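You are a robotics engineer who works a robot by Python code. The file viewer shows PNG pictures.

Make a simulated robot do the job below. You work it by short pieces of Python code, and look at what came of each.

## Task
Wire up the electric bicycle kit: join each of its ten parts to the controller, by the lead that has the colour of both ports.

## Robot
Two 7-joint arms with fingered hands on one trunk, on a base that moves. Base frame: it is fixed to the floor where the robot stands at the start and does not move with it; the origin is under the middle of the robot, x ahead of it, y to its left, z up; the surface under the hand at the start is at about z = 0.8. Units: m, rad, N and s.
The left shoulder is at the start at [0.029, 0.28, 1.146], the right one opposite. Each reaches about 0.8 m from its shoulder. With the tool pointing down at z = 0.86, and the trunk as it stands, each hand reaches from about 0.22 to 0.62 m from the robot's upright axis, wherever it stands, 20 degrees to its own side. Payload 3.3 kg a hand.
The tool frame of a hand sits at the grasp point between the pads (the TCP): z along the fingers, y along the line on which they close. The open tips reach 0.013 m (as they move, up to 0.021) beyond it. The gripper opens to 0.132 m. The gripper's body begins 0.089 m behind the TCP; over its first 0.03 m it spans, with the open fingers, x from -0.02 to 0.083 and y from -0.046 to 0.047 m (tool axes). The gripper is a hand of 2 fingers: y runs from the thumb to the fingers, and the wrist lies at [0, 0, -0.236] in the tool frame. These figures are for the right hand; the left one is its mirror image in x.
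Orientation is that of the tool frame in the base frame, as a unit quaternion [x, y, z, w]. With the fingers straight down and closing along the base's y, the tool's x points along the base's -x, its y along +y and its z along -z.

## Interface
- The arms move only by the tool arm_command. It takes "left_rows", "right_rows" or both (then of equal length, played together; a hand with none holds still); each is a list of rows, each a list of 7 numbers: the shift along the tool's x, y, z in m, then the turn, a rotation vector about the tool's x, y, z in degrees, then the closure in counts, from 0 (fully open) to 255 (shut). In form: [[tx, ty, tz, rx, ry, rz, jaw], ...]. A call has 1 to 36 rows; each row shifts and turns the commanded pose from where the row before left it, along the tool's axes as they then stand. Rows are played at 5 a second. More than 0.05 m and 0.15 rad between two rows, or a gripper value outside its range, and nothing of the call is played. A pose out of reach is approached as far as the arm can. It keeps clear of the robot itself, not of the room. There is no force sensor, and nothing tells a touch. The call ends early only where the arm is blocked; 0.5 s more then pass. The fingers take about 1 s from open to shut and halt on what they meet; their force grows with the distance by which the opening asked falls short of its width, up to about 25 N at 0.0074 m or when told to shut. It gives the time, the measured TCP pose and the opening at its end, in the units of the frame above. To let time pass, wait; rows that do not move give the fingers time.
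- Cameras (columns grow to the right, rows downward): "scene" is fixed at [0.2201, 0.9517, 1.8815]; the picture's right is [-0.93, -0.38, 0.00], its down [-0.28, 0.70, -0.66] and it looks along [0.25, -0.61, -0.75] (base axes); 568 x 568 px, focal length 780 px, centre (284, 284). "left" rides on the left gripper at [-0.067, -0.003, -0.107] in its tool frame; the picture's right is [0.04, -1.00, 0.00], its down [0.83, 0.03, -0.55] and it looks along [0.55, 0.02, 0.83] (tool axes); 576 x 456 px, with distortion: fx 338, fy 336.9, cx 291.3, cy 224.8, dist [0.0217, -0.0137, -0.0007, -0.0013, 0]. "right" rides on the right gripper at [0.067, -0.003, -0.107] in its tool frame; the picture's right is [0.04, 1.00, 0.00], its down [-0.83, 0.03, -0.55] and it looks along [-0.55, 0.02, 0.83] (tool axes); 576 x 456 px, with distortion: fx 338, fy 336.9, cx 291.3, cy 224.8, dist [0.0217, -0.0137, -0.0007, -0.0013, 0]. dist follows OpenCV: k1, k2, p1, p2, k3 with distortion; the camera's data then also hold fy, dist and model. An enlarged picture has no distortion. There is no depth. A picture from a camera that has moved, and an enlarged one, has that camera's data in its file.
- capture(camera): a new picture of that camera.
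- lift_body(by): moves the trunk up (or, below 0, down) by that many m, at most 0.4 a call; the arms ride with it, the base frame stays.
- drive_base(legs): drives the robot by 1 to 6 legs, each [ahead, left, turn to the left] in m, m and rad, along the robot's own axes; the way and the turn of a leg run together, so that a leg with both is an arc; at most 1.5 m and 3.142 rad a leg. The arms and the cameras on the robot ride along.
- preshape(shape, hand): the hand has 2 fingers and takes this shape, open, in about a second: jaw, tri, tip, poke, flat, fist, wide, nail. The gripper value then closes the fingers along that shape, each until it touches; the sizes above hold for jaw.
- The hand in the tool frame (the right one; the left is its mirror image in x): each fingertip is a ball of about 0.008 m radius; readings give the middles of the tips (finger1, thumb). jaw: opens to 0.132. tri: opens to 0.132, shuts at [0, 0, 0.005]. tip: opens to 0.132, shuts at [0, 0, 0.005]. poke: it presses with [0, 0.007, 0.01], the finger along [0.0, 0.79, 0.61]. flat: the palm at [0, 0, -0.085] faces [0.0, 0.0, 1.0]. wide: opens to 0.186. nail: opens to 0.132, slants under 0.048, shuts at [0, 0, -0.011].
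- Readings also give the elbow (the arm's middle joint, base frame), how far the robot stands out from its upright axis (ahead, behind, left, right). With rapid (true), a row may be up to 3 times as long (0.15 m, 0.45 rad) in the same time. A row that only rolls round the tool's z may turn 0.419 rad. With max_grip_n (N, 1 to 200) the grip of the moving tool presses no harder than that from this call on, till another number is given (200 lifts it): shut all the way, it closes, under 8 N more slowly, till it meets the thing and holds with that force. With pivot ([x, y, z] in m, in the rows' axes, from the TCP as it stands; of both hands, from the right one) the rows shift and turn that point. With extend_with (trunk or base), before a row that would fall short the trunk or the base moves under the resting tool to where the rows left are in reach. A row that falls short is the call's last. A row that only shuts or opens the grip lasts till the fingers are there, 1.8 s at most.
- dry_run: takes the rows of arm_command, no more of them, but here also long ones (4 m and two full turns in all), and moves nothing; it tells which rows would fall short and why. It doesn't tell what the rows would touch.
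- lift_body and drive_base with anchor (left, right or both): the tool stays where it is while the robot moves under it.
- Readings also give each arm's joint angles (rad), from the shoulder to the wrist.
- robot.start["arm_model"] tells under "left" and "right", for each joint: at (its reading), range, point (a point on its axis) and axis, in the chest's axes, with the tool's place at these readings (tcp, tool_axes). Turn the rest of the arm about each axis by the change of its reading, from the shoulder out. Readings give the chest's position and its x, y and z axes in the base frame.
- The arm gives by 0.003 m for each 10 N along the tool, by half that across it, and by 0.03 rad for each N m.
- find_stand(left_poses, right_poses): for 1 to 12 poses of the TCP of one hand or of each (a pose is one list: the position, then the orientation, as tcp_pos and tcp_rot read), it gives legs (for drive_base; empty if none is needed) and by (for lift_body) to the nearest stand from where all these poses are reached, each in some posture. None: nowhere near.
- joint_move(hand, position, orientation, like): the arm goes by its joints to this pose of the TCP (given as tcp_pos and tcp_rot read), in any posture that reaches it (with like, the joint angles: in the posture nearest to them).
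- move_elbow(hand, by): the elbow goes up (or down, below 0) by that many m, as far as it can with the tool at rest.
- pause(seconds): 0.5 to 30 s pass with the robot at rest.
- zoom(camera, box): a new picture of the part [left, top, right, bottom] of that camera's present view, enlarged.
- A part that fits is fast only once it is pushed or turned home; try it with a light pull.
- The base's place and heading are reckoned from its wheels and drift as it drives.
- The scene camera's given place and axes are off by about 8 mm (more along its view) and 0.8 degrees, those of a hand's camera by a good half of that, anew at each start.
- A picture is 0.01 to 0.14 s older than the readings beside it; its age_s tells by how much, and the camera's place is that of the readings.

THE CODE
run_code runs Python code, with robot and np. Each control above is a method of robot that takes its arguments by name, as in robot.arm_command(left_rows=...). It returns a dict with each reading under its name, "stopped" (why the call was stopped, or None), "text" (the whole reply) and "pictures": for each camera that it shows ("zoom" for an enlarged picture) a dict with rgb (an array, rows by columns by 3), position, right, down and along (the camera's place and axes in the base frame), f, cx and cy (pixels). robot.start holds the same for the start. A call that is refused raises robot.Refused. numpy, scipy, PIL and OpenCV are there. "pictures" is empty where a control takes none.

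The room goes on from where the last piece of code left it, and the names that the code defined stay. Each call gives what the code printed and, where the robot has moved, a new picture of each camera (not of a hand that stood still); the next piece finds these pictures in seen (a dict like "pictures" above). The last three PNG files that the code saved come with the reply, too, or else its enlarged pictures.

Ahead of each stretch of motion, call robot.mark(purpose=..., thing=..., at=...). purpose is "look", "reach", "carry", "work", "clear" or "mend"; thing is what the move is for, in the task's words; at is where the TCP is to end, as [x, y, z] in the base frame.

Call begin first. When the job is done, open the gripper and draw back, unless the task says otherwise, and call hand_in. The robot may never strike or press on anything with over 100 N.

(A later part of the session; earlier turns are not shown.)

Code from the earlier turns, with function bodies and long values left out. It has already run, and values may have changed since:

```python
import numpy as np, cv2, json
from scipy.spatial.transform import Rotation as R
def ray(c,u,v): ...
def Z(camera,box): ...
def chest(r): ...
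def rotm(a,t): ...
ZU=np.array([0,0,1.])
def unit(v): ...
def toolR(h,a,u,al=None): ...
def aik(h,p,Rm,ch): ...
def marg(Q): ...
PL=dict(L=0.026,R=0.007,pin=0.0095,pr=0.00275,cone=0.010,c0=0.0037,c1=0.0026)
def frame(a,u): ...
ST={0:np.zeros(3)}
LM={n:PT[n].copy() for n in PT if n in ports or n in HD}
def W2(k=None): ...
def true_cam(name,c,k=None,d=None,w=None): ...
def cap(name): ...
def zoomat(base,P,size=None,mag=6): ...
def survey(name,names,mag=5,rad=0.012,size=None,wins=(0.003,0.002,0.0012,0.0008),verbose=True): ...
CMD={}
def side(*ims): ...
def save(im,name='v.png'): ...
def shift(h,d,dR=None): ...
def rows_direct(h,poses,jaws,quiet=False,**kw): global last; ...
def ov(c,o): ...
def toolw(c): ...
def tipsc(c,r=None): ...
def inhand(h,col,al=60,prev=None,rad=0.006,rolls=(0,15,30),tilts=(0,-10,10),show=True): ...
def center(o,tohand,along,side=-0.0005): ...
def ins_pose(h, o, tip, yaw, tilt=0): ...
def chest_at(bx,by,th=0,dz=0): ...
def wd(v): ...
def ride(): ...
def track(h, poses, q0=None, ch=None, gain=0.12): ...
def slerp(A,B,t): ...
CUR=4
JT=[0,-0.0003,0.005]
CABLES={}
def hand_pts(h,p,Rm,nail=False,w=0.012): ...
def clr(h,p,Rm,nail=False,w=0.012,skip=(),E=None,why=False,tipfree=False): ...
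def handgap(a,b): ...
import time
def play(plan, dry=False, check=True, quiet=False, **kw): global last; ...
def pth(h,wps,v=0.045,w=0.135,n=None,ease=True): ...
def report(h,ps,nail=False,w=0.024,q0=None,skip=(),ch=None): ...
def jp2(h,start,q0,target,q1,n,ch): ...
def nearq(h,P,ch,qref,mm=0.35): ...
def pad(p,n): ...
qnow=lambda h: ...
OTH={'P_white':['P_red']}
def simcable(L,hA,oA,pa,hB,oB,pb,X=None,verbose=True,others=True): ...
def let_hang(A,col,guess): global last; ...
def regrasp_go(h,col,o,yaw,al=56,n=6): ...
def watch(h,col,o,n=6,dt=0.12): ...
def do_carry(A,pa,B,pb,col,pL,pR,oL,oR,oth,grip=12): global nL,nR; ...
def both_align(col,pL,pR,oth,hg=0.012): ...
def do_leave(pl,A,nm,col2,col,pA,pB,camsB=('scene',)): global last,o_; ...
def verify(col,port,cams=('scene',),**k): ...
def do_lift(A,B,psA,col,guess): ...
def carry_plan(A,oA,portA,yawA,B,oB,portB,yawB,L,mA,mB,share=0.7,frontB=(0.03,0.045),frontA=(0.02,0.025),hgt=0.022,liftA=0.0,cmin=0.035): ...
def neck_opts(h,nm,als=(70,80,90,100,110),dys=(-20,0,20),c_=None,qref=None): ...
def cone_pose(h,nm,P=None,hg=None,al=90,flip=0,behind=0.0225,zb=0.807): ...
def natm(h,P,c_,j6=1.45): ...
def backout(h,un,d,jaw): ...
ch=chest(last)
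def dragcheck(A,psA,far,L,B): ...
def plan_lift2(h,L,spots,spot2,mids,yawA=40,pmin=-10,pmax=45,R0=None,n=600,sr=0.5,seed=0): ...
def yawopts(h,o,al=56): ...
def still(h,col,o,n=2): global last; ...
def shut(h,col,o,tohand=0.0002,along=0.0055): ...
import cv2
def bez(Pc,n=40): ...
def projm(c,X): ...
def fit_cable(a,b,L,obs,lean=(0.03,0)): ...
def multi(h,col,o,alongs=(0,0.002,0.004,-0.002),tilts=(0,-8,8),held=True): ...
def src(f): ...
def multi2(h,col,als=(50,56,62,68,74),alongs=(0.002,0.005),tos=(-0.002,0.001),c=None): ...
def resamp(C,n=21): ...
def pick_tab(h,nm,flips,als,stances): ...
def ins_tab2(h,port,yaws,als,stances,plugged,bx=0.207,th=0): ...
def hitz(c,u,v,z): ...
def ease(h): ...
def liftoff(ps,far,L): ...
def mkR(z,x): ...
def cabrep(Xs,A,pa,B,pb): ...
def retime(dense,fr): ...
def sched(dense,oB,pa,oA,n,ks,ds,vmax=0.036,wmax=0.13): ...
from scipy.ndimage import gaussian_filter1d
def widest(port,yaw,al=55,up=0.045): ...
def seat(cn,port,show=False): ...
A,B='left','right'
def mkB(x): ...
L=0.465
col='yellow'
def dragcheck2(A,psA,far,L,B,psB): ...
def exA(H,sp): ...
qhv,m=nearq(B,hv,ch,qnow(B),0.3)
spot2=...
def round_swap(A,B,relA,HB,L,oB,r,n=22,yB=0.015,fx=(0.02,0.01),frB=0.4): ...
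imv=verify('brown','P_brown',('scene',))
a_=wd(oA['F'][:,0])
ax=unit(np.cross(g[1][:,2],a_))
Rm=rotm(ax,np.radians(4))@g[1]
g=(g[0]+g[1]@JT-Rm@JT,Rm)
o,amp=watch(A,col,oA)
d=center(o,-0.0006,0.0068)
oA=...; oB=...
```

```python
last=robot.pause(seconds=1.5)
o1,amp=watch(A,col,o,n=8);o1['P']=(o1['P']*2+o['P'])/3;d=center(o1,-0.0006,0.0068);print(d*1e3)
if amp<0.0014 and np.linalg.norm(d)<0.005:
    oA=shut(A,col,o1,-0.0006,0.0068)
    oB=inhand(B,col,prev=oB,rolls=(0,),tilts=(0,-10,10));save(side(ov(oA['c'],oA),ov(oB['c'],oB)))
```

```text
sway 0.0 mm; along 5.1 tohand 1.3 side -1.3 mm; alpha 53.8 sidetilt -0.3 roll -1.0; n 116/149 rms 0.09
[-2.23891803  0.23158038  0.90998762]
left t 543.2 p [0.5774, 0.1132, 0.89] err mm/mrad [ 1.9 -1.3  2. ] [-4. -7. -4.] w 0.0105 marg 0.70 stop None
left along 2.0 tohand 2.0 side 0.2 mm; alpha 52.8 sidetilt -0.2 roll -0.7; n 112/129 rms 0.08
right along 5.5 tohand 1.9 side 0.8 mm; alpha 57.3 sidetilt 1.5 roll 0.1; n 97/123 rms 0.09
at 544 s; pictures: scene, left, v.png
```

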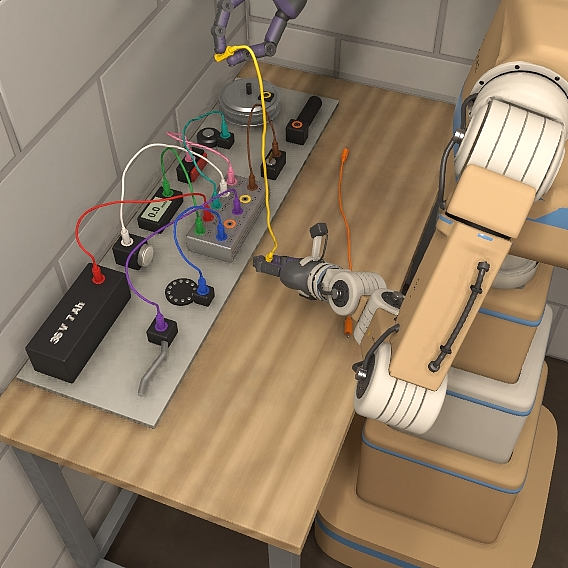

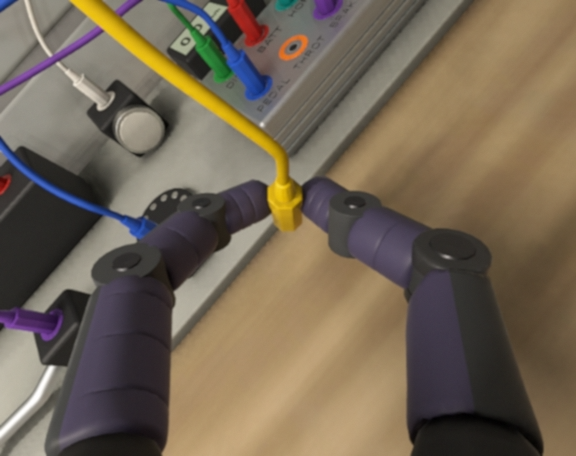

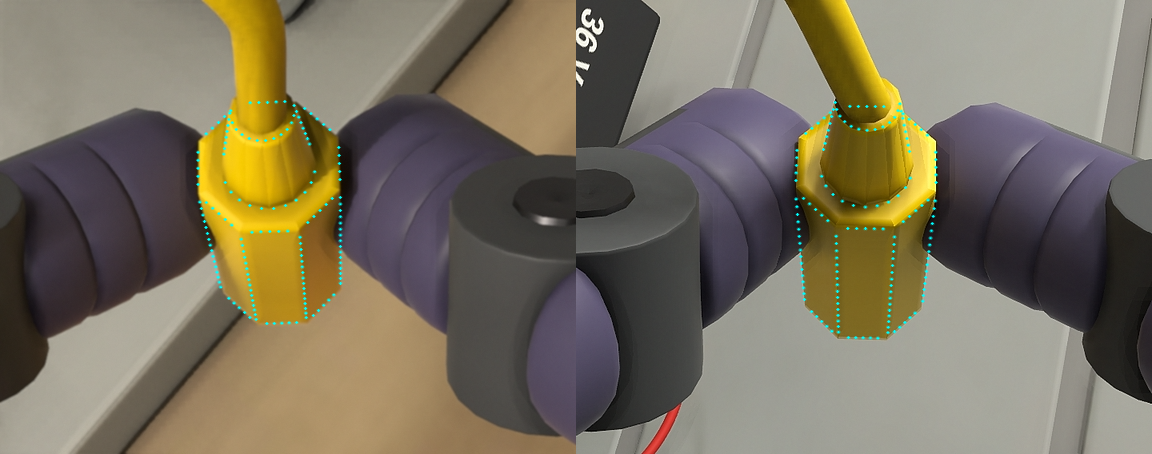

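```python
b=cap('left');p,Rm=toolw(b)
c=true_cam('left',Z('left',[80,150,500,480-24]));save(side(cv2.resize(c['rgb'],None,fx=2,fy=2)))
cK=c;pK,RK=toolw(c)
X,r=hand_pts('left',np.zeros(3),np.eye(3),w=0.009);print((X[:8]*1e3).round(1),r[:8])
```

```text
[[  0.   12.5   5. ]
 [  0.   20.2  -4.2]
 [  0.   27.9 -13.4]
 [  0.   35.3 -25.7]
 [  0.   42.7 -38. ]
 [  0.   40.2 -54.7]
 [  0.   37.6 -71.3]
 [  0.   35.  -88. ]] [0.008  0.0085 0.0105 0.0115 0.0125 0.013  0.015  0.018 ]
at 544 s; pictures: v.png
```

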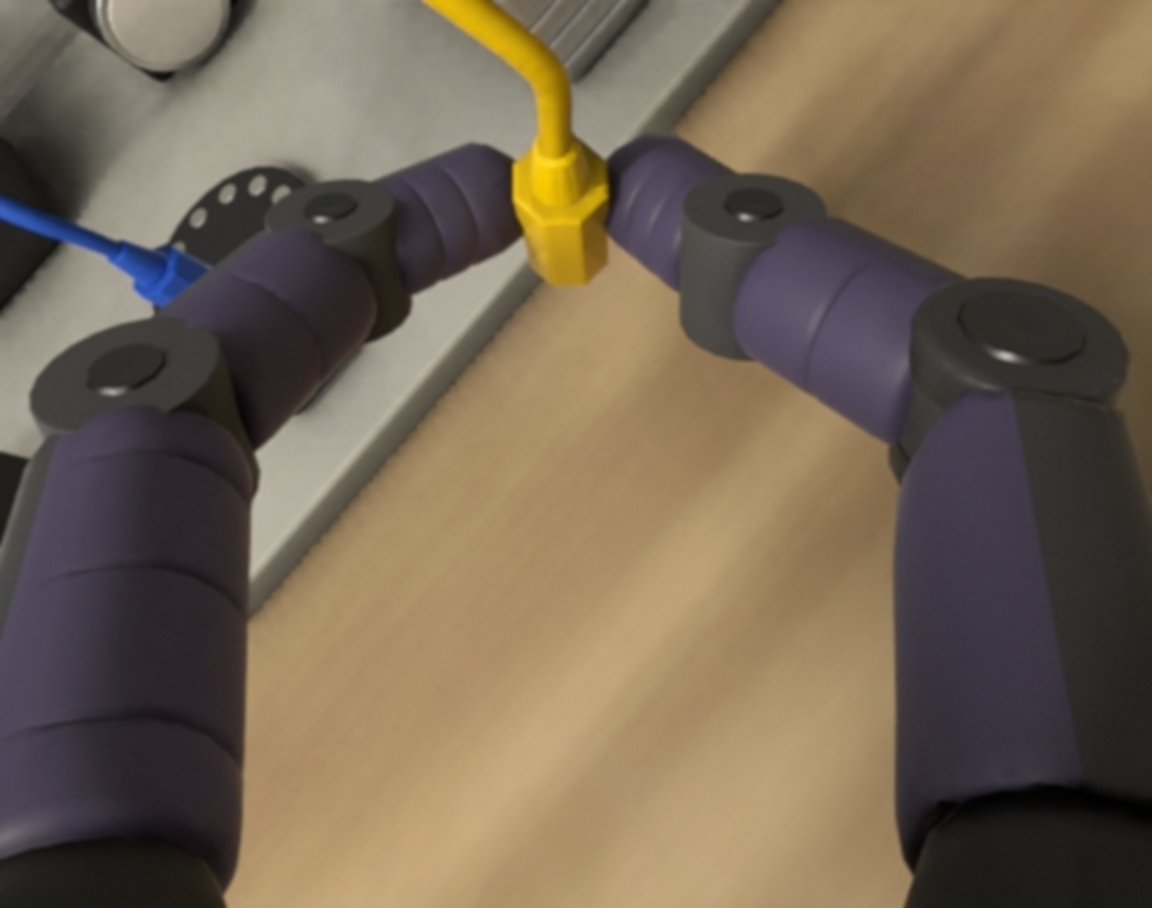

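```python
def ont(c,u,v,x):
    p,Rm=toolw(c);o=Rm.T@(c['p']-p);d=Rm.T@ray(c,u/2,v/2);return o+d*(x-o[0])/d[0]
for x_ in(-0.009,-0.0105):
  print(x_)
  for nm_,ce,e1,e2 in(('k1L',(331,211),(266,222),(396,203)),('k1R',(753,207),(682,205),(825,210)),('k2L',(126,372),(32,400),(220,350)),('k2R',(1020,335),(910,325),(1128,355))):
    a,b_,c_=[ont(cK,*q,x_) for q in(ce,e1,e2)];print(' ',nm_,(a*1e3).round(1),'r %.1f'%(np.linalg.norm(b_-c_)*500))
# bottom rim of right k1 cylinder gives its length
for x_ in(0.008,0.009,0.0105): print(x_,(ont(cK,682,320,x_)*1e3).round(1),(ont(cK,682,205,-x_)*1e3).round(1))
print(tipsc(cK)@RK-pK@RK, oA['Pt'])
```

```text
-0.009
  k1L [ -9.   28.5 -11.6] r 7.9
  k1R [ -9.  -23.1 -14.7] r 8.4
  k2L [ -9.   42.1 -41.6] r 8.5
  k2R [ -9.  -44.4 -41. ] r 9.6
-0.0105
  k1L [-10.5  27.6 -14.3] r 7.7
  k1R [-10.5 -22.6 -17.3] r 8.2
  k2L [-10.5  40.9 -43.4] r 8.3
  k2R [-10.5 -43.3 -42.9] r 9.4
0.008 [  8.  -15.  -14.1] [ -8.  -14.9 -11.8]
0.009 [  9.  -15.2 -12.8] [ -9.  -14.7 -13.6]
0.0105 [ 10.5 -15.4 -10.8] [-10.5 -14.4 -16.2]
[[ 0.      0.0123  0.005 ]
 [ 0.     -0.0126  0.005 ]] [0.00278536 0.00020332 0.00459963]
at 544 s; pictures: none, as the robot has not moved
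```

```python
def fine_pts(dw=0):
    out={}
    for nm_,t,k1,r1,k2,r2 in(('L',(12.3,5),(28.5,-11.6),7.9,(42.1,-41.6),8.5),('R',(-12.6,5),(-23.1,-14.7),8.4,(-44.4,-41),9.6)):
        s_=np.sign(t[0]);t=np.array([0,t[0]+s_*dw,t[1]]);k1=np.array([0,k1[0]+s_*dw*0.75,k1[1]]);k2=np.array([0,k2[0]+s_*dw*0.5,k2[1]]);P=[]
        for f in np.linspace(0,1,5): P+=[(*(t+(k1-t)*f),8),(*(k1+(k2-k1)*f),8.4)]
        for k,r in((k1,r1),(k2,r2)):
            for x_ in(-9,-4.5,0,4.5,9):
                for th in np.arange(0,6.28,0.35): P.append((*(k+[x_,r*np.cos(th),r*np.sin(th)]),0))
        out[nm_]=np.array(P)*1e-3
    return out
def nb_gap(h,o,port,yaw,hgt,nbs,dw=0):
    a=o['Ft'][:,0];hv=ins_pose(h,o,np.zeros(3),yaw);Rw=W2()[1]@hv[1];p=LM[port]+[0,0,hgt]-Rw@(o['Pt']+a*PL['L']/2);res=[]
    for nb in nbs:
        g=[]
        for P in fine_pts(dw).values():
            X=p+P[:,:3]@Rw.T-LM[nb];rho=np.hypot(X[:,0],X[:,1]);z=X[:,2]
            d1=np.hypot(np.maximum(0,rho-0.00675),np.maximum(0,z-0.0257))+np.minimum(0,rho-0.00675)*(z<0.0257);d2=rho-np.interp(z,[0.0257,0.0363],[0.0041,0.0026]);g.append((np.minimum(d1,d2)-P[:,3]).min())
        res.append(round(min(g)*1e3,1))
    return res
for yaw in(-8,-4,0,4):
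    hv=ins_pose(A,oA,LM['C_yellow']+[0,0,-0.008],yaw);Q,E=aik(A,*hv,ch);k=(Q[:,6]>0.8)&(Q[:,2]<0.1) if len(Q) else []
    print(yaw,nb_gap(A,oA,'C_yellow',yaw,-0.0015,['C_purple','C_brown']),'opened',nb_gap(A,oA,'C_yellow',yaw,0,['C_purple','C_brown'],dw=4),Q[k][marg(Q[k]).argmax()].round(2) if np.any(k) else None)
for dz in(0.195,0.16,0.12):
    for yaw in(-4,0):
        hv=ins_pose(A,oA,LM['C_yellow']+[0,0,-0.008],yaw);Q,E=aik(A,*hv,chest_at(0.207,-0.019,0,dz));k=(Q[:,6]>0.8)&(Q[:,2]<0.1) if len(Q) else [];print(dz,yaw,marg(Q[k]).max().round(2) if np.any(k) else None,end=' | ')
print();print(ch[0].round(3),chest(last)[0].round(3))
```

```text
-8 [np.float64(0.8), np.float64(-0.5)] opened [np.float64(0.4), np.float64(-2.2)] [ 0.67 -0.39 -1.68  0.54  0.4  -1.03  3.  ]
-4 [np.float64(-0.2), np.float64(0.8)] opened [np.float64(-1.5), np.float64(-0.6)] [ 0.66 -0.31 -1.67  0.68  0.44 -1.02  2.91]
0 [np.float64(-2.1), np.float64(2.5)] opened [np.float64(-3.8), np.float64(0.9)] [ 0.65 -0.25 -1.65  0.78  0.48 -0.99  2.8 ]
4 [np.float64(-4.4), np.float64(3.8)] opened [np.float64(-6.0), np.float64(2.0)] [ 0.65 -0.18 -1.63  0.86  0.48 -0.95  2.74]
0.195 -4 0.09 | 0.195 0 0.16 | 0.16 -4 0.17 | 0.16 0 0.23 | 0.12 -4 0.23 | 0.12 0 0.28 | 
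[ 0.213 -0.02   1.34 ] [ 0.213 -0.017  1.341]
at 544 s; pictures: none, as the robot has not moved
```

```python
def mko(h,al,along,tohand):
    Rm=toolR(h,[1,0,0],[0,0,1],np.radians(al));F=frame(np.array([1.,0,0]),ZU);return dict(Pt=np.array([0,0.0002,0.005])+Rm.T@[along*1e-3,0,tohand*1e-3],Ft=Rm.T@F)
print(mko(A,52.8,2,2)['Pt'],oA['Pt'])
for al in(48,53,60):
    for along,to in((2,2),(5,0.5),(7,0.5),(7,-0.5)):
        o_t=mko(A,al,along,to);print(al,along,to,[(y_,[float(g) for g in nb_gap(A,o_t,'C_yellow',y_,-0.0015,['C_purple','C_brown'])]) for y_ in(-4,0,3)])
```

```text
[0.00280226 0.0002     0.00461614] [0.00278536 0.00020332 0.00459963]
48 2 2 [(-4, [-0.8, 0.7]), (0, [-2.9, 1.9]), (3, [-4.5, 3.2])]
48 5 0.5 [(-4, [0.7, 2.6]), (0, [-0.9, 3.9]), (3, [-2.4, 5.0])]
48 7 0.5 [(-4, [1.4, 2.9]), (0, [-0.5, 4.2]), (3, [-1.5, 5.3])]
48 7 -0.5 [(-4, [2.2, 3.3]), (0, [0.3, 4.8]), (3, [-1.2, 5.7])]
53 2 2 [(-4, [-0.1, 0.8]), (0, [-2.0, 2.5]), (3, [-3.8, 3.7])]
53 5 0.5 [(-4, [1.2, 3.0]), (0, [-0.3, 4.4]), (3, [-1.9, 5.5])]
53 7 0.5 [(-4, [1.9, 3.1]), (0, [0.1, 4.5]), (3, [-1.4, 5.5])]
53 7 -0.5 [(-4, [2.6, 3.6]), (0, [0.9, 5.1]), (3, [-0.6, 6.0])]
60 2 2 [(-4, [0.3, 1.7]), (0, [-1.2, 3.3]), (3, [-2.6, 4.2])]
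60 5 0.5 [(-4, [2.2, 3.3]), (0, [0.0, 5.0]), (3, [-1.5, 5.8])]
60 7 0.5 [(-4, [2.5, 3.5]), (0, [0.7, 5.0]), (3, [-0.9, 5.8])]
60 7 -0.5 [(-4, [3.2, 4.0]), (0, [1.5, 5.5]), (3, [-0.1, 6.3])]
at 544 s; pictures: none, as the robot has not moved
```

```python
for dz in(0.14,0.125,0.11):
    c_=chest_at(0.207,-0.019,0,dz);o=[]
    for h,P in((A,CMD[A]),(B,CMD[B]),(A,ins_pose(A,oA,LM['C_yellow']+[0,0,-0.008],-5)),(B,ins_pose(B,oB,LM['P_yellow']+[0,0,0],-22))):
        Q,E=aik(h,*P,c_);k=(Q[:,6]>0.8)&(Q[:,2]<0.1);i=np.where(k,marg(Q),-9).argmax();o.append((h,Q[i].round(2).tolist(),round(float(marg(Q[i])),2),round(float(E[k,1].min()),3)))
    print(dz);[print('  ',x) for x in o]
print(clr(B,*ins_pose(B,oB,LM['P_yellow'],-22),why=True),LM['P_yellow'].round(3),LM['P_orange'].round(3))
cz=zoomat(cap('scene'),LM['P_yellow'],size=0.25);save(side(cz['rgb']))
```

```text
0.14
   ('left', [0.66, 0.75, -1.96, 2.03, 0.96, -0.61, 1.72], 0.48, 0.222)
   ('right', [1.78, 0.23, -1.23, 1.7, -0.88, -0.11, 2.43], 0.57, -0.347)
   ('left', [0.77, -0.21, -1.67, 1.01, 0.52, -1.27, 2.8], 0.19, 0.129)
   ('right', [0.42, 0.4, -0.78, 1.42, 0.6, -0.92, 2.23], 0.77, -0.448)
0.125
   ('left', [0.71, 0.76, -2.01, 2.09, 1.0, -0.65, 1.7], 0.42, 0.217)
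   ('right', [1.83, 0.22, -1.23, 1.68, -0.88, -0.07, 2.45], 0.55, -0.346)
   ('left', [0.8, -0.19, -1.67, 1.08, 0.52, -1.33, 2.79], 0.21, 0.123)
   ('right', [0.45, 0.44, -0.83, 1.48, 0.6, -0.99, 2.26], 0.74, -0.455)
0.11
   ('left', [0.81, 0.75, -2.12, 2.15, 1.08, -0.7, 1.68], 0.37, 0.223)
   ('right', [1.85, 0.21, -1.2, 1.65, -0.92, -0.05, 2.45], 0.54, -0.345)
   ('left', [0.83, -0.17, -1.67, 1.15, 0.52, -1.38, 2.78], 0.22, 0.131)
   ('right', [0.43, 0.41, -0.75, 1.53, 0.64, -1.0, 2.13], 0.81, -0.46)
(8.3, 'motor') [ 0.779 -0.359  0.862] [ 0.684 -0.299  0.852]
at 544 s; pictures: v.png
```

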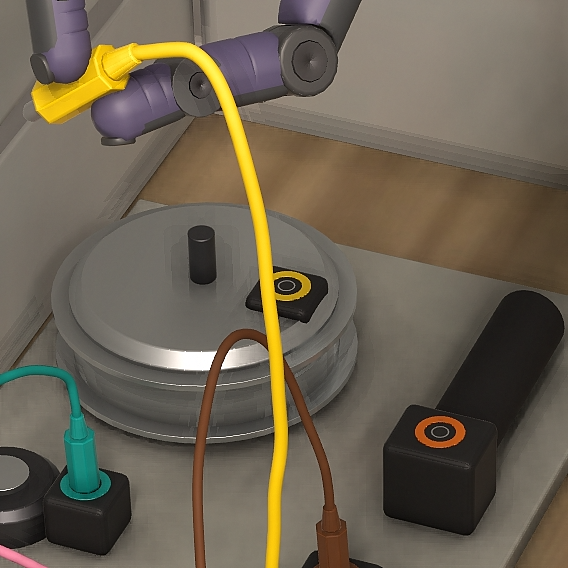

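```python
oO=mko(B,55,5,1);oL=mko(A,55,5,0.5)
def stance_tab(bx,by,th,dz):
    c_=chest_at(bx,by,np.radians(th),dz);o=[]
    for nm_,h,P in(('Cy',A,ins_pose(A,oA,LM['C_yellow']+[0,0,-0.005],-5)),('Py-20',B,ins_pose(B,oB,LM['P_yellow']+[0,0,0.02],-20)),('Py-30',B,ins_pose(B,oB,LM['P_yellow']+[0,0,0.02],-30)),('Co',A,ins_pose(A,oL,LM['C_orange'],-4)),('Po-15',B,ins_pose(B,oO,LM['P_orange']+[0,0,0.02],-15))):
        Q,E=aik(h,*P,c_);k=(Q[:,6]>0.8)&(Q[:,2]<0.1) if len(Q) else []
        if not np.any(k): o.append(nm_+' .');continue
        i=np.where(k,marg(Q),-9).argmax();o.append('%s m%.2f j6 %.2f'%(nm_,marg(Q[i]),Q[i,5])+(' j4 %.2f'%Q[i,3] if h==A else ' E %.3f'%E[k,1].min()))
    print((bx,by,th,dz),' | '.join(o))
for st_ in((0.207,-0.019,0,0.195),(0.207,-0.06,0,0.195),(0.207,-0.08,0,0.195),(0.207,-0.10,0,0.195),(0.207,-0.08,0,0.16),(0.2,-0.04,-6,0.195),(0.19,-0.05,-8,0.195)): stance_tab(*st_)
print({k:v for k,v in last.items() if 'ahead' in k or 'stands' in k or 'out' in k or 'base' in k})
```

```text
(0.207, -0.019, 0, 0.195) Cy m0.08 j6 -1.05 j4 0.68 | Py-20 m0.68 j6 -0.79 E -0.436 | Py-30 m0.63 j6 -0.83 E -0.405 | Co m0.38 j6 -1.08 j4 1.08 | Po-15 m0.66 j6 -0.78 E -0.447
(0.207, -0.06, 0, 0.195) Cy m0.25 j6 -1.08 j4 0.92 | Py-20 m0.68 j6 -0.81 E -0.453 | Py-30 m0.61 j6 -0.96 E -0.418 | Co m0.50 j6 -1.02 j4 1.22 | Po-15 m0.54 j6 -0.76 E -0.456
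(0.207, -0.08, 0, 0.195) Cy m0.32 j6 -1.07 j4 1.00 | Py-20 m0.67 j6 -0.85 E -0.458 | Py-30 m0.56 j6 -0.97 E -0.424 | Co m0.55 j6 -1.02 j4 1.28 | Po-15 m0.50 j6 -0.73 E -0.460
(0.207, -0.1, 0, 0.195) Cy m0.39 j6 -1.06 j4 1.08 | Py-20 m0.63 j6 -0.87 E -0.465 | Py-30 m0.53 j6 -1.01 E -0.426 | Co m0.59 j6 -0.99 j4 1.34 | Po-15 m0.46 j6 -0.71 E -0.464
(0.207, -0.08, 0, 0.16) Cy m0.38 j6 -1.22 j4 1.18 | Py-20 m0.73 j6 -0.99 E -0.478 | Py-30 m0.58 j6 -1.15 E -0.443 | Co m0.54 j6 -1.16 j4 1.43 | Po-15 m0.42 j6 -0.77 E -0.470
(0.2, -0.04, -6, 0.195) Cy m0.27 j6 -1.12 j4 0.91 | Py-20 m0.61 j6 -0.73 E -0.420 | Py-30 m0.50 j6 -0.83 E -0.383 | Co m0.50 j6 -1.06 j4 1.22 | Po-15 m0.61 j6 -0.78 E -0.447
(0.19, -0.05, -8, 0.195) Cy m0.33 j6 -1.12 j4 0.97 | Py-20 m0.53 j6 -0.70 E -0.407 | Py-30 m0.40 j6 -0.78 E -0.364 | Co m0.50 j6 -1.07 j4 1.26 | Po-15 m0.69 j6 -0.92 E -0.444
{"left joints allow a turn about the tool's z of": [5.061, -2.094], 'stands out': [0.453, 0.309, 0.509, 0.381]}
at 544 s; pictures: none, as the robot has not moved
```

```python
bs=cap('scene');c=true_cam('scene',Z('scene',[250,330,568,568]));save(side(cv2.resize(c['rgb'],None,fx=1.7,fy=1.7)))
for z_ in(0.1,0.2,0.3): print(z_,[hitz(bs,u,v,z_).round(3).tolist() for u,v in((316,530),(330,548),(400,566),(540,520),(557,470))])
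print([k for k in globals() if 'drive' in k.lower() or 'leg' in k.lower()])
print(robot.start['text'][:1500])
```

```text
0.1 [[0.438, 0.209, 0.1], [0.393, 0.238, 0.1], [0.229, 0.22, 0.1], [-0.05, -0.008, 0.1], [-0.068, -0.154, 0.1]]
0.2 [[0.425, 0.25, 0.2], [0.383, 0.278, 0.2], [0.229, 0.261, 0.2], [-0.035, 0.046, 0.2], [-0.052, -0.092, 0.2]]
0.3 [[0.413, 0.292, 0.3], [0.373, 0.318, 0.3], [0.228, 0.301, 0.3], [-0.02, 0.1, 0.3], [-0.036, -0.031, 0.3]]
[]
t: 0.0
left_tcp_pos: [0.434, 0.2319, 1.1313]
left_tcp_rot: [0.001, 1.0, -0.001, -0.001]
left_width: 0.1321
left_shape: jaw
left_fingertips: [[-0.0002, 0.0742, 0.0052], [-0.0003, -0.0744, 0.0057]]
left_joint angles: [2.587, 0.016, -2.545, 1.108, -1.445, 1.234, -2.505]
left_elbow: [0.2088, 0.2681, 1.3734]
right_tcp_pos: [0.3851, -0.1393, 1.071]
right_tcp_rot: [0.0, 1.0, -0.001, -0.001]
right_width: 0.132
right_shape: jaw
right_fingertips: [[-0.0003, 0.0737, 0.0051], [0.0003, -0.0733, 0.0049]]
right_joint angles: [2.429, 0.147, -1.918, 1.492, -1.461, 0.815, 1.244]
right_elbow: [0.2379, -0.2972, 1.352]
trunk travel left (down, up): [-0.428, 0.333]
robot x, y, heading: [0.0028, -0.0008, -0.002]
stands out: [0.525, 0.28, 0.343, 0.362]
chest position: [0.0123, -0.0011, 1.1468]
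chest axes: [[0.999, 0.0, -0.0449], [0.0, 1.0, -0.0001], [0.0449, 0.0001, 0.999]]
at 544 s; pictures: v.png
```

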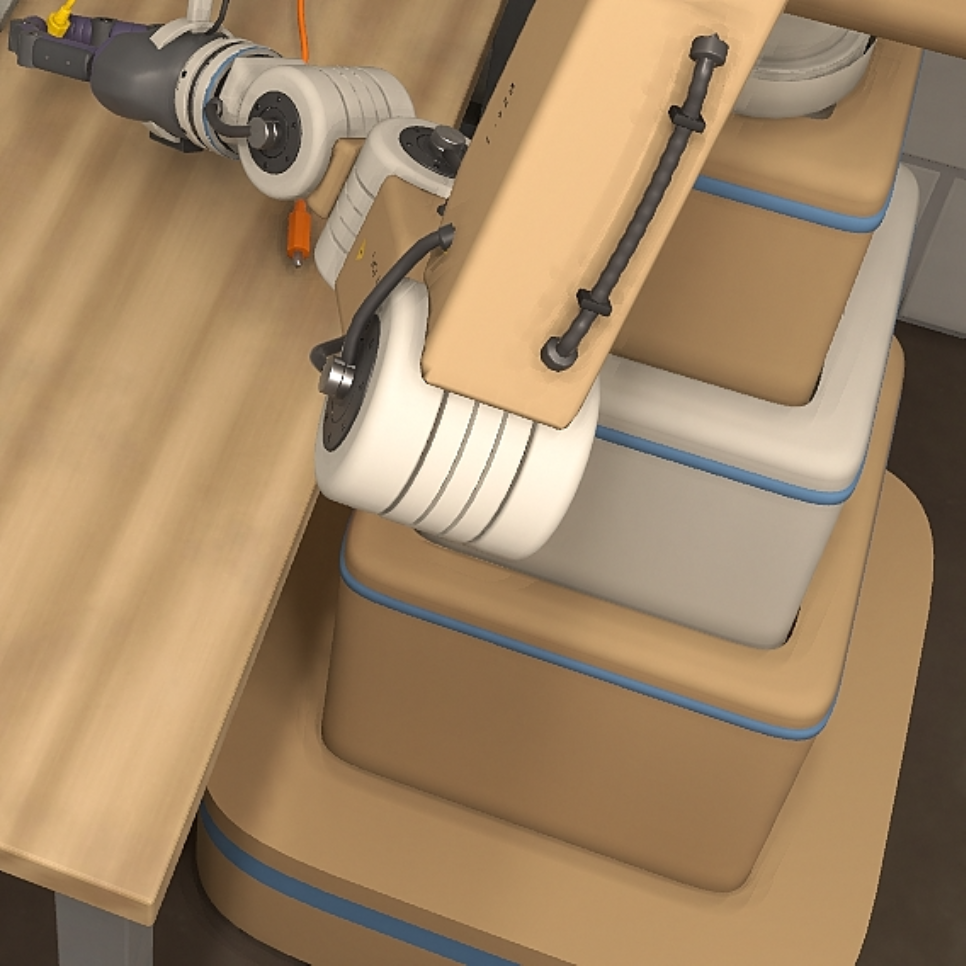

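```python
robot.mark(purpose='carry',thing='yellow lead',at=[float(x) for x in CMD[A][0]+[0,-0.065,0]])
last=robot.drive_base(legs=[[0,-0.065,0]]);print(last['stopped'],last['robot x, y, heading'])
ST[CUR+1]=ST[CUR].copy();CUR=CUR+1;ride();ch=chest(last)
survey('left',['C_orange','C_yellow'],size=0.06);survey('right',['C_orange','C_yellow'],size=0.06)
print(CMD[A][0].round(4),CMD[B][0].round(4),last['left_width'],last['right_width'])
```

```text
None [0.2078, -0.0792, 0.002]
left C_orange [-0.7 -0.6 -0.8] 81 0.06 
left C_yellow [-0.6 -0.4 -0.8] 167 0.07 
right C_orange [ 0.2 -1.1  1.3] 147 0.08 
right C_yellow [-0.  -1.1  1.9] 177 0.06 
[0.5774 0.0487 0.8881] [0.6316 0.0376 1.2782] 0.0096 0.0067
at 546 s; pictures: scene, right, left, 2252_zoom.png, 2254_zoom.png, 2255_zoom.png
```

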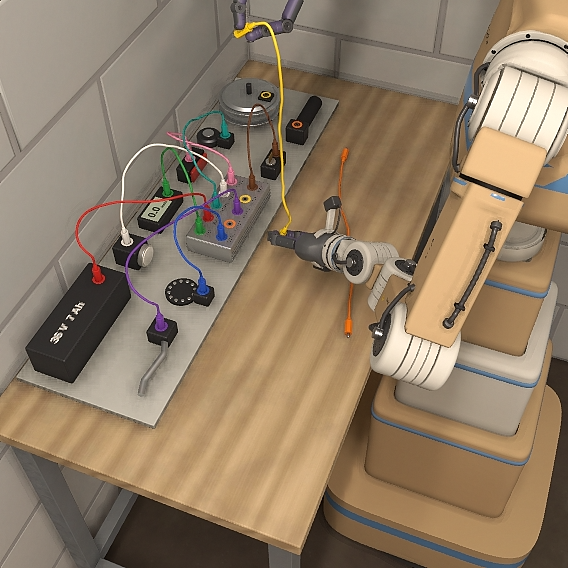

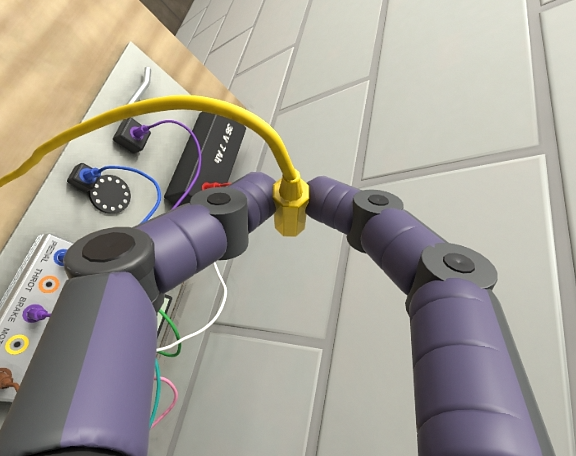

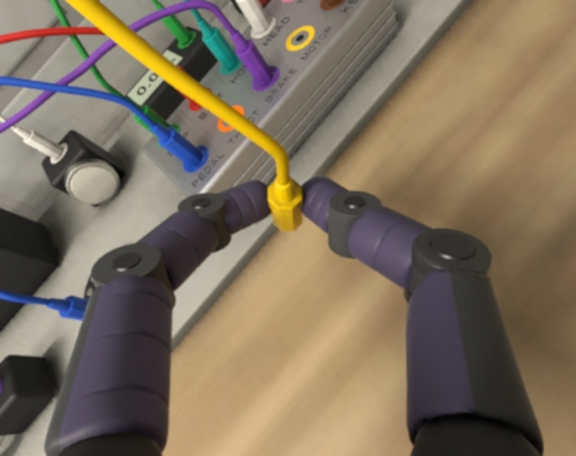

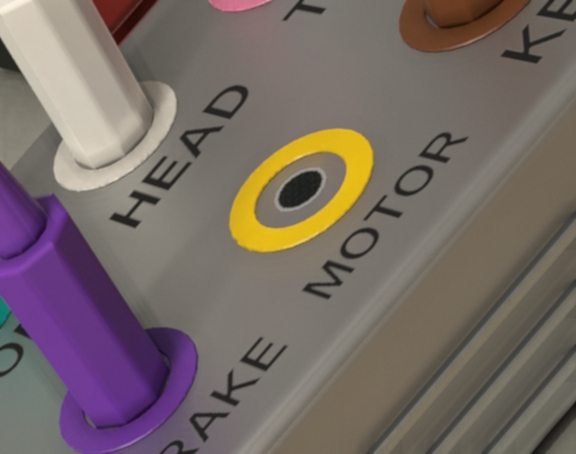

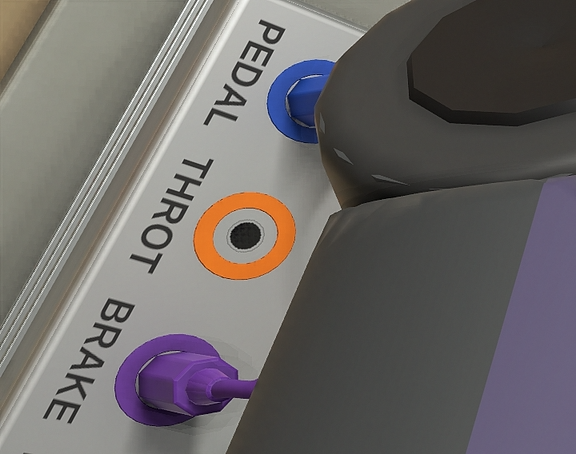

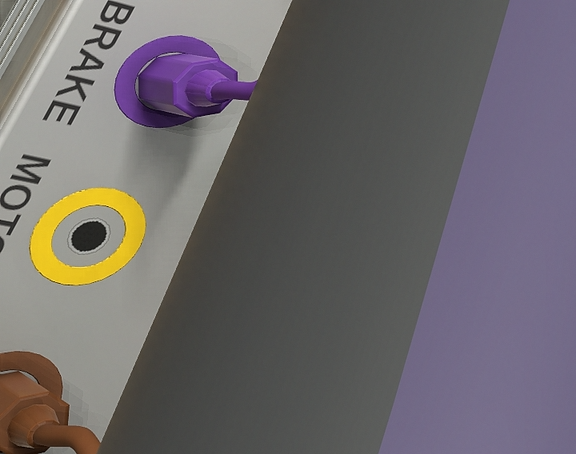

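```python
ST[CUR]=ST[CUR]+[0.0005,0.0006,0]
oA=inhand(A,col,prev=oA,rolls=(0,),tilts=(0,-6,6));oB=inhand(B,col,prev=oB,rolls=(0,),tilts=(0,-6,6))
hvB=ins_pose(B,oB,LM['P_yellow']+[0,0,0.022],-22);f=unit(hvB[1][:,2]*[1,1,0]);preB=(hvB[0]-f*0.02+[0,0,0.04],hvB[1])
qe=nearq(B,preB,ch,qhv,0.4)[0];J=jp2(B,CMD[B],qnow(B),preB,qe,3,ch)
for x in J: print(x[0].round(3),x[1][:,2].round(2))
def evalB(ps):
    ms,qs,E=track(B,ps)
    if len(E)<len(ps) or ms.min()<0: return None
    wd_=E[:,1].min()-0.008;c_=min(clr(B,*y,w=0.012,E=None) for y in ps[:-3]);return ms.min(),wd_,c_,np.abs(qs[:,5]).max()
rg=np.random.default_rng(3);best_=None;t0=time.time()
for i in range(400):
    W=J[:2] if best_ is None else [(p_+rg.normal(0,0.02,3),R.from_rotvec(rg.normal(0,0.12,3)).as_matrix()@R_) for p_,R_ in best_[1]]
    ps=pth(B,list(W)+[preB,hvB],v=0.036,w=0.12);e=evalB(ps)
    if e is None:
        if best_ is None: best_=(-99,W,ps,e)
        continue
    sc=min(e[0],0.4)+10*min(e[1]+0.465,0)-10*max(0,0.045-e[2])-0.02*len(ps)-max(0,e[3]-1.1)
    if best_ is None or sc>best_[0]: best_=(sc,W,ps,e)
    if time.time()-t0>100: break
print(i,best_[0],best_[3],len(best_[2]));WB=list(best_[1]);print([np.round(p[0],3).tolist() for p in best_[2]][::2])
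ms,qs,E=track(B,best_[2]);print(qs[::3].round(2),E[:,1].round(3))
```

```text
left along 1.6 tohand 2.1 side 0.2 mm; alpha 52.9 sidetilt -0.1 roll -0.7; n 102/129 rms 0.10
right along 5.9 tohand 1.7 side 0.8 mm; alpha 57.6 sidetilt 1.5 roll -0.1; n 99/122 rms 0.09
[0.756 0.002 1.263] [ 0.66  0.74 -0.17]
[ 0.835 -0.153  1.134] [ 0.94  0.25 -0.25]
[ 0.757 -0.349  0.946] [ 0.78 -0.31 -0.54]
399 -0.09848000000000035 (np.float64(0.38151999999999964), np.float64(-0.4623348591558145), np.float64(0.07626274307082007), np.float64(1.095004303501998)) 24
[[0.642, 0.033, 1.278], [0.692, 0.011, 1.274], [0.727, -0.015, 1.265], [0.752, -0.042, 1.247], [0.773, -0.07, 1.22], [0.788, -0.1, 1.187], [0.797, -0.137, 1.148], [0.793, -0.185, 1.108], [0.782, -0.234, 1.071], [0.77, -0.284, 1.031], [0.759, -0.331, 0.981], [0.768, -0.355, 0.918]]
[[ 1.54  0.26 -1.2   1.76 -0.84 -0.25  2.31]
 [ 1.39  0.35 -1.21  1.74 -0.6  -0.39  2.33]
 [ 1.17  0.41 -1.19  1.78 -0.28 -0.57  2.27]
 [ 0.92  0.39 -1.21  1.74  0.2  -0.63  2.08]
 [ 0.73  0.32 -1.22  1.63  0.6  -0.59  2.02]
 [ 0.57  0.29 -1.15  1.64  0.84 -0.72  1.96]
 [ 0.49  0.24 -1.03  1.61  1.04 -0.92  1.83]
 [ 0.53  0.33 -1.13  1.43  0.92 -1.08  2.2 ]] [-0.409 -0.419 -0.428 -0.436 -0.443 -0.45  -0.453 -0.454 -0.452 -0.446
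 -0.441 -0.431 -0.427 -0.422 -0.42  -0.418 -0.417 -0.417 -0.406 -0.41
 -0.425 -0.432 -0.425 -0.412]
at 546 s; pictures: 2258_zoom.png, 2260_zoom.png
```

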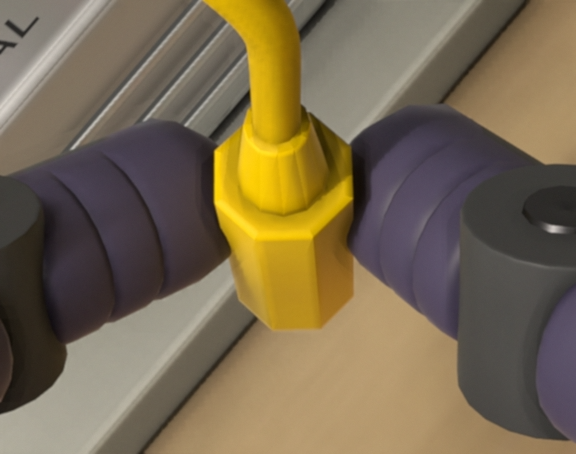

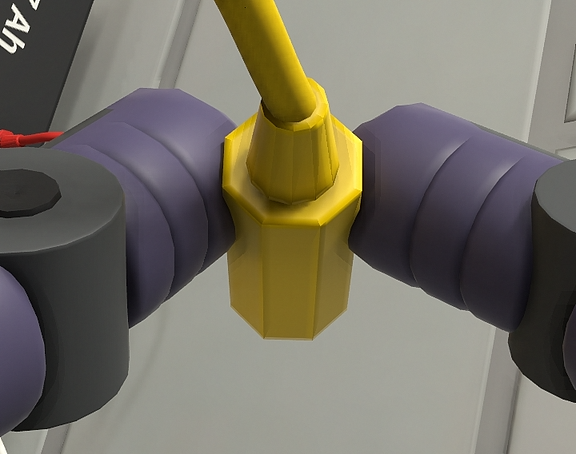

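```python
pb=best_[2];n=len(pb)
hvA=ins_pose(A,oA,LM['C_yellow']+[0,0,0.021],-5);f=unit(hvA[1][:,2]*[1,1,0]);preA=(hvA[0]-f*0.03+[0,0,0.012],hvA[1]);mA=(np.array([0.615,-0.015,0.91]),slerp(CMD[A][1],hvA[1],0.65))
dense=[CMD[A]]+pth(A,[mA,preA,hvA],n=200,ease=False)
N=n+3;idx=np.array(sched(dense,oA,pb,oB,N,[0,4,12,18,N-3,N],[0.39,0.375,0.345,0.335,0.33,0.315],vmax=0.02,wmax=0.1),float);print(idx)
ii=gaussian_filter1d(np.r_[0,0,0,idx,200,200,200],1.5,mode='nearest')[3:N+5];ii[-1]=200;print(ii.round());pa=retime(dense,ii/200)
report(A,pa,w=0.010);report(B,pb,w=0.012);print('gap',[round(handgap(a,b)*1e3) for a,b in zip(pa,pad(pb,len(pa)))]);play({A:(pa,None),B:(pb,None)},dry=True)
Xs,w__=simcable(L,A,oA,[CMD[A]]+pa,B,oB,[CMD[B]]+pb);cabrep(Xs,A,pa,B,pb)
print([round(float(np.linalg.norm(X[:,None]-CABLES['brown'][None],axis=2).min())*1e3) for X in Xs]);print(Xs[-1][::2].round(3).tolist())
print([clr(A,*x,why=True,w=0.009) for x in pa[-9:]]);print(np.array([x[0]+x[1]@(oA['Pt']+oA['Ft'][:,0]*0.0225) for x in pa[-10:]]).round(3).tolist())
```

```text
[  2.  20.  38.  56.  74.  88.  88.  88.  88.  88.  88.  88.  88.  88.
  88.  88.  88.  98. 112. 130. 148. 162. 174. 178. 186. 197. 200.]
[ 12.  23.  39.  55.  69.  79.  85.  87.  88.  88.  88.  88.  88.  88.
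  89.  90.  95. 103. 115. 130. 145. 159. 170. 179. 186. 193. 197. 199.
 200.]
left 29 rows, margin 0.18 at 23 clear (2.9, 'cab_brown') at 28 end [ 0.53 -0.1  -1.44  1.07  0.88 -1.02  2.28]
right 24 rows, margin 0.38 at 19 clear (27.4, 'axle') at 23 end [ 0.5   0.26 -1.02  1.19  0.72 -0.89  2.34]
gap [257, 257, 254, 251, 246, 241, 236, 229, 223, 214, 206, 193, 183, 178, 177, 178, 178, 177, 175, 170, 166, 154, 140, 130, 129, 130, 130, 129, 129]
29 rows; ok
  cable: {'left cam': (42, 1), 'right cam': (34, 24), 'right body': (36, 16), 'slack': (1, 0), 'pink': (53, 29), 'white': (47, 29), 'teal': (59, 29), 'purple': (40, 29), 'brown': (37, 29)}
[(42, 90, 385), (42, 89, 382), (45, 86, 382), (46, 83, 380), (46, 80, 378), (46, 78, 375), (45, 75, 370), (45, 70, 365), (45, 65, 359), (45, 60, 354), (45, 55, 348), (45, 49, 342), (46, 43, 336), (46, 39, 331), (48, 36, 327), (50, 35, 326), (53, 35, 328), (55, 36, 330), (57, 37, 331), (58, 38, 332), (59, 38, 333), (60, 39, 334), (61, 38, 334), (62, 35, 334), (61, 34, 329), (59, 36, 325), (58, 38, 322), (57, 39, 321), (57, 40, 321), (57, 40, 320)]
[180, 175, 169, 161, 152, 144, 137, 133, 132, 131, 131, 131, 131, 131, 131, 131, 130, 127, 121, 112, 102, 91, 80, 64, 53, 49, 42, 40, 38, 37]
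[[0.693, -0.049, 0.909], [0.697, -0.061, 0.948], [0.704, -0.088, 0.98], [0.713, -0.122, 1.002], [0.724, -0.16, 1.015], [0.735, -0.201, 1.02], [0.746, -0.241, 1.018], [0.756, -0.28, 1.009], [0.766, -0.316, 0.989], [0.774, -0.344, 0.959], [0.777, -0.358, 0.92]]
[(52.7, 'C_purple'), (47.0, 'C_purple'), (41.2, 'C_purple'), (29.7, 'C_brown'), (19.9, 'C_brown'), (12.3, 'C_brown'), (7.6, 'cab_brown'), (4.6, 'cab_brown'), (3.2, 'cab_brown')]
[[0.625, -0.021, 0.883], [0.632, -0.03, 0.882], [0.639, -0.039, 0.881], [0.647, -0.046, 0.879], [0.659, -0.051, 0.876], [0.671, -0.051, 0.873], [0.682, -0.05, 0.868], [0.689, -0.049, 0.865], [0.692, -0.049, 0.864], [0.693, -0.049, 0.863]]
at 546 s; pictures: scene
```

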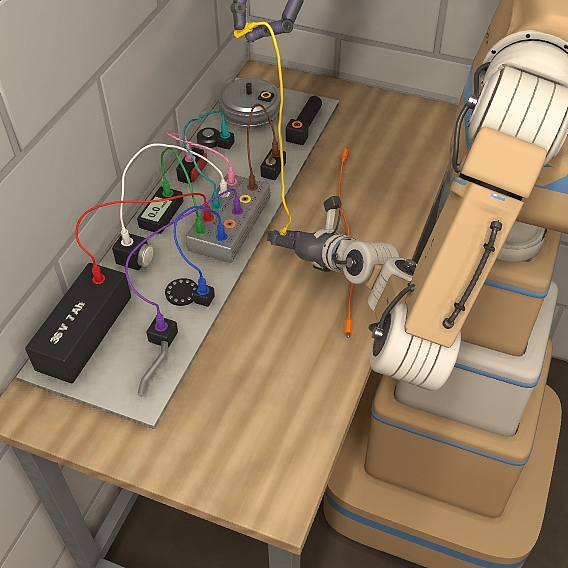

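```python
k_=np.arange(1,28);ii=np.maximum(np.interp(k_,[0,2,7,16,21,25,27],[0,20,80,105,152,192,200]),0);pa=retime(dense,ii/200)
Xs,w__=simcable(L,A,oA,[CMD[A]]+pa,B,oB,[CMD[B]]+pb);report(A,pa,w=0.01)
OTH.update({'P_yellow':[],'C_yellow':['C_orange']})
do_carry(A,pa,B,pb,col,'C_yellow','P_yellow',oA,oB,OTH,grip=14);print(last['right_elbow'],qnow(A).round(2),qnow(B).round(2))
```

```text
cable: {'left cam': (42, 1), 'right cam': (32, 16), 'right body': (35, 16), 'slack': (1, 0), 'pink': (54, 27), 'white': (47, 27), 'teal': (59, 27), 'purple': (40, 27), 'brown': (37, 27)}
left 27 rows, margin 0.06 at 26 clear (2.9, 'cab_brown') at 26 end [ 0.24 -0.34 -0.81  1.06  0.92 -0.54  1.63]
left t 553.1 p [0.6903, -0.0492, 0.8925] err mm/mrad [-1.2 -0.2  2.1] [1. 3. 5.] w 0.0087 marg 0.31 stop None
right t 553.1 p [0.7754, -0.356, 0.9041] err mm/mrad [ 0.2  0.1 -1.7] [3. 2. 3.] w 0.0069 marg 0.61 stop None
left along 1.5 tohand 2.2 side 0.5 mm; alpha 54.1 sidetilt -0.6 roll -2.0; n 104/126 rms 0.09
  C_yellow ring n 100, view shift [ 0.3 -0.9  0.1] (2 rings); tip xy [-1.8  1. ], face height 20.8, tilt [-1.3 -0.7], scene edges 88, depth fix 0.7
right along 5.0 tohand 1.5 side 1.3 mm; alpha 57.8 sidetilt -0.5 roll 2.5; n 88/116 rms 0.10
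  P_yellow ring n 126, view shift [-1.4  0.8 -1.3] (1 rings); tip xy [-0.9 -0.5], face height 21.9, tilt [0.7 2.2], scene edges 57, depth fix -0.3
[0.3655, -0.4019, 1.0892] [ 0.54 -0.09 -1.48  1.11  0.92 -1.06  2.28] [ 0.44  0.21 -0.91  1.22  0.77 -0.84  2.19]
at 553 s; pictures: scene, right, left, v.png
```

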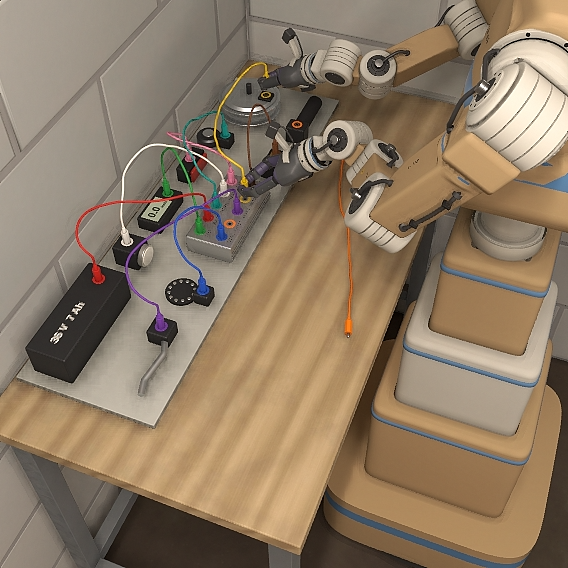

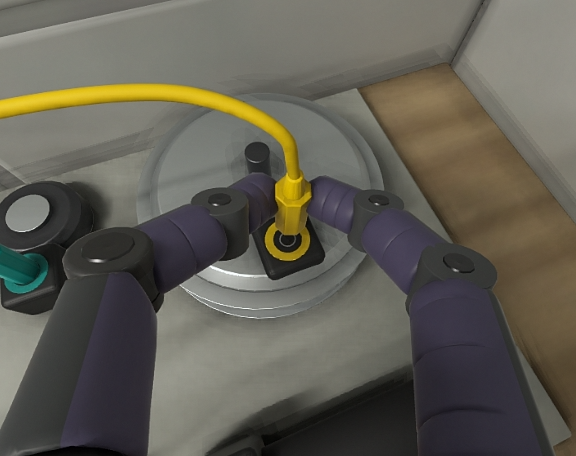

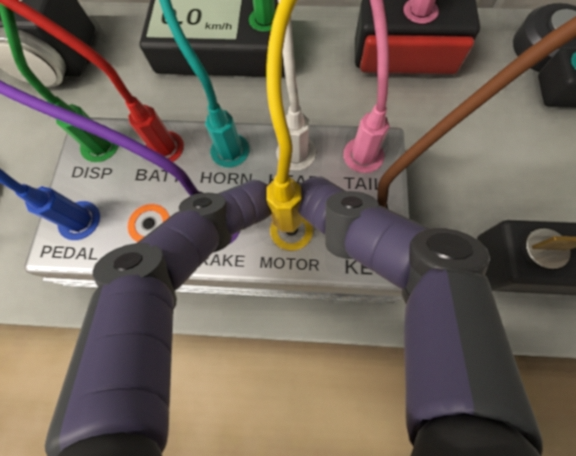

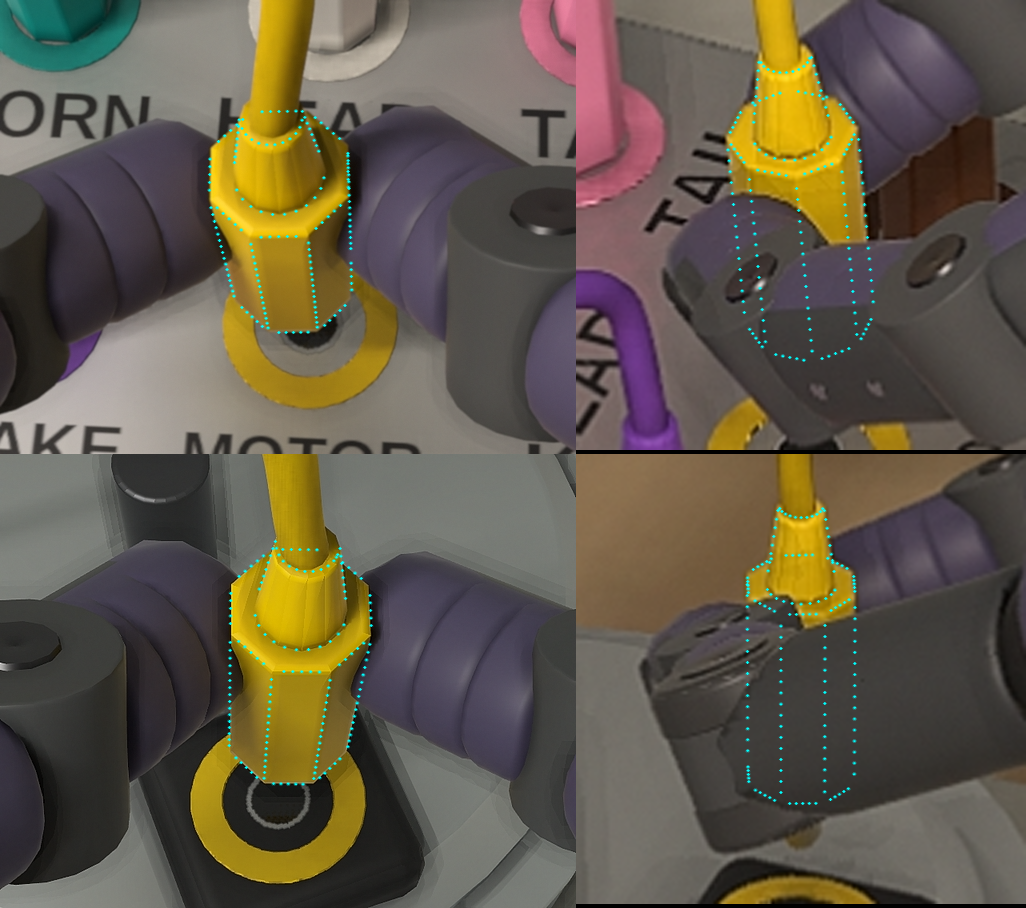

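```python
both_align(col,'C_yellow','P_yellow',OTH)
```

```text
left room when home (-5.1, 'C_brown')
right room when home (9.0, 'motor')
left t 554.0 p [0.6927, -0.0506, 0.885] err mm/mrad [-0.1 -0.3  3.5] [3. 1. 2.] w 0.0089 marg 0.29 stop None
right t 554.0 p [0.7755, -0.3544, 0.8942] err mm/mrad [-0.9  0.1 -1.6] [0. 2. 5.] w 0.0069 marg 0.58 stop None
left along 1.6 tohand 2.2 side 0.4 mm; alpha 54.1 sidetilt -0.6 roll -2.0; n 93/124 rms 0.10
  C_yellow ring n 99, view shift [-0.4 -0.  -0.4] (2 rings); tip xy [ 0.7 -0.5], face height 13.0, tilt [0.  0.2], scene edges 87, depth fix 0.8
right along 5.1 tohand 1.5 side 1.3 mm; alpha 57.9 sidetilt -0.5 roll 2.1; n 104/123 rms 0.08
  P_yellow ring n 111, view shift [ 0.   0.5 -2.2] (1 rings); tip xy [-0.2  0.4], face height 11.7, tilt [-0.2 -0.3], scene edges 70, depth fix -0.3
at 554 s; pictures: scene, right, left, v.png
```

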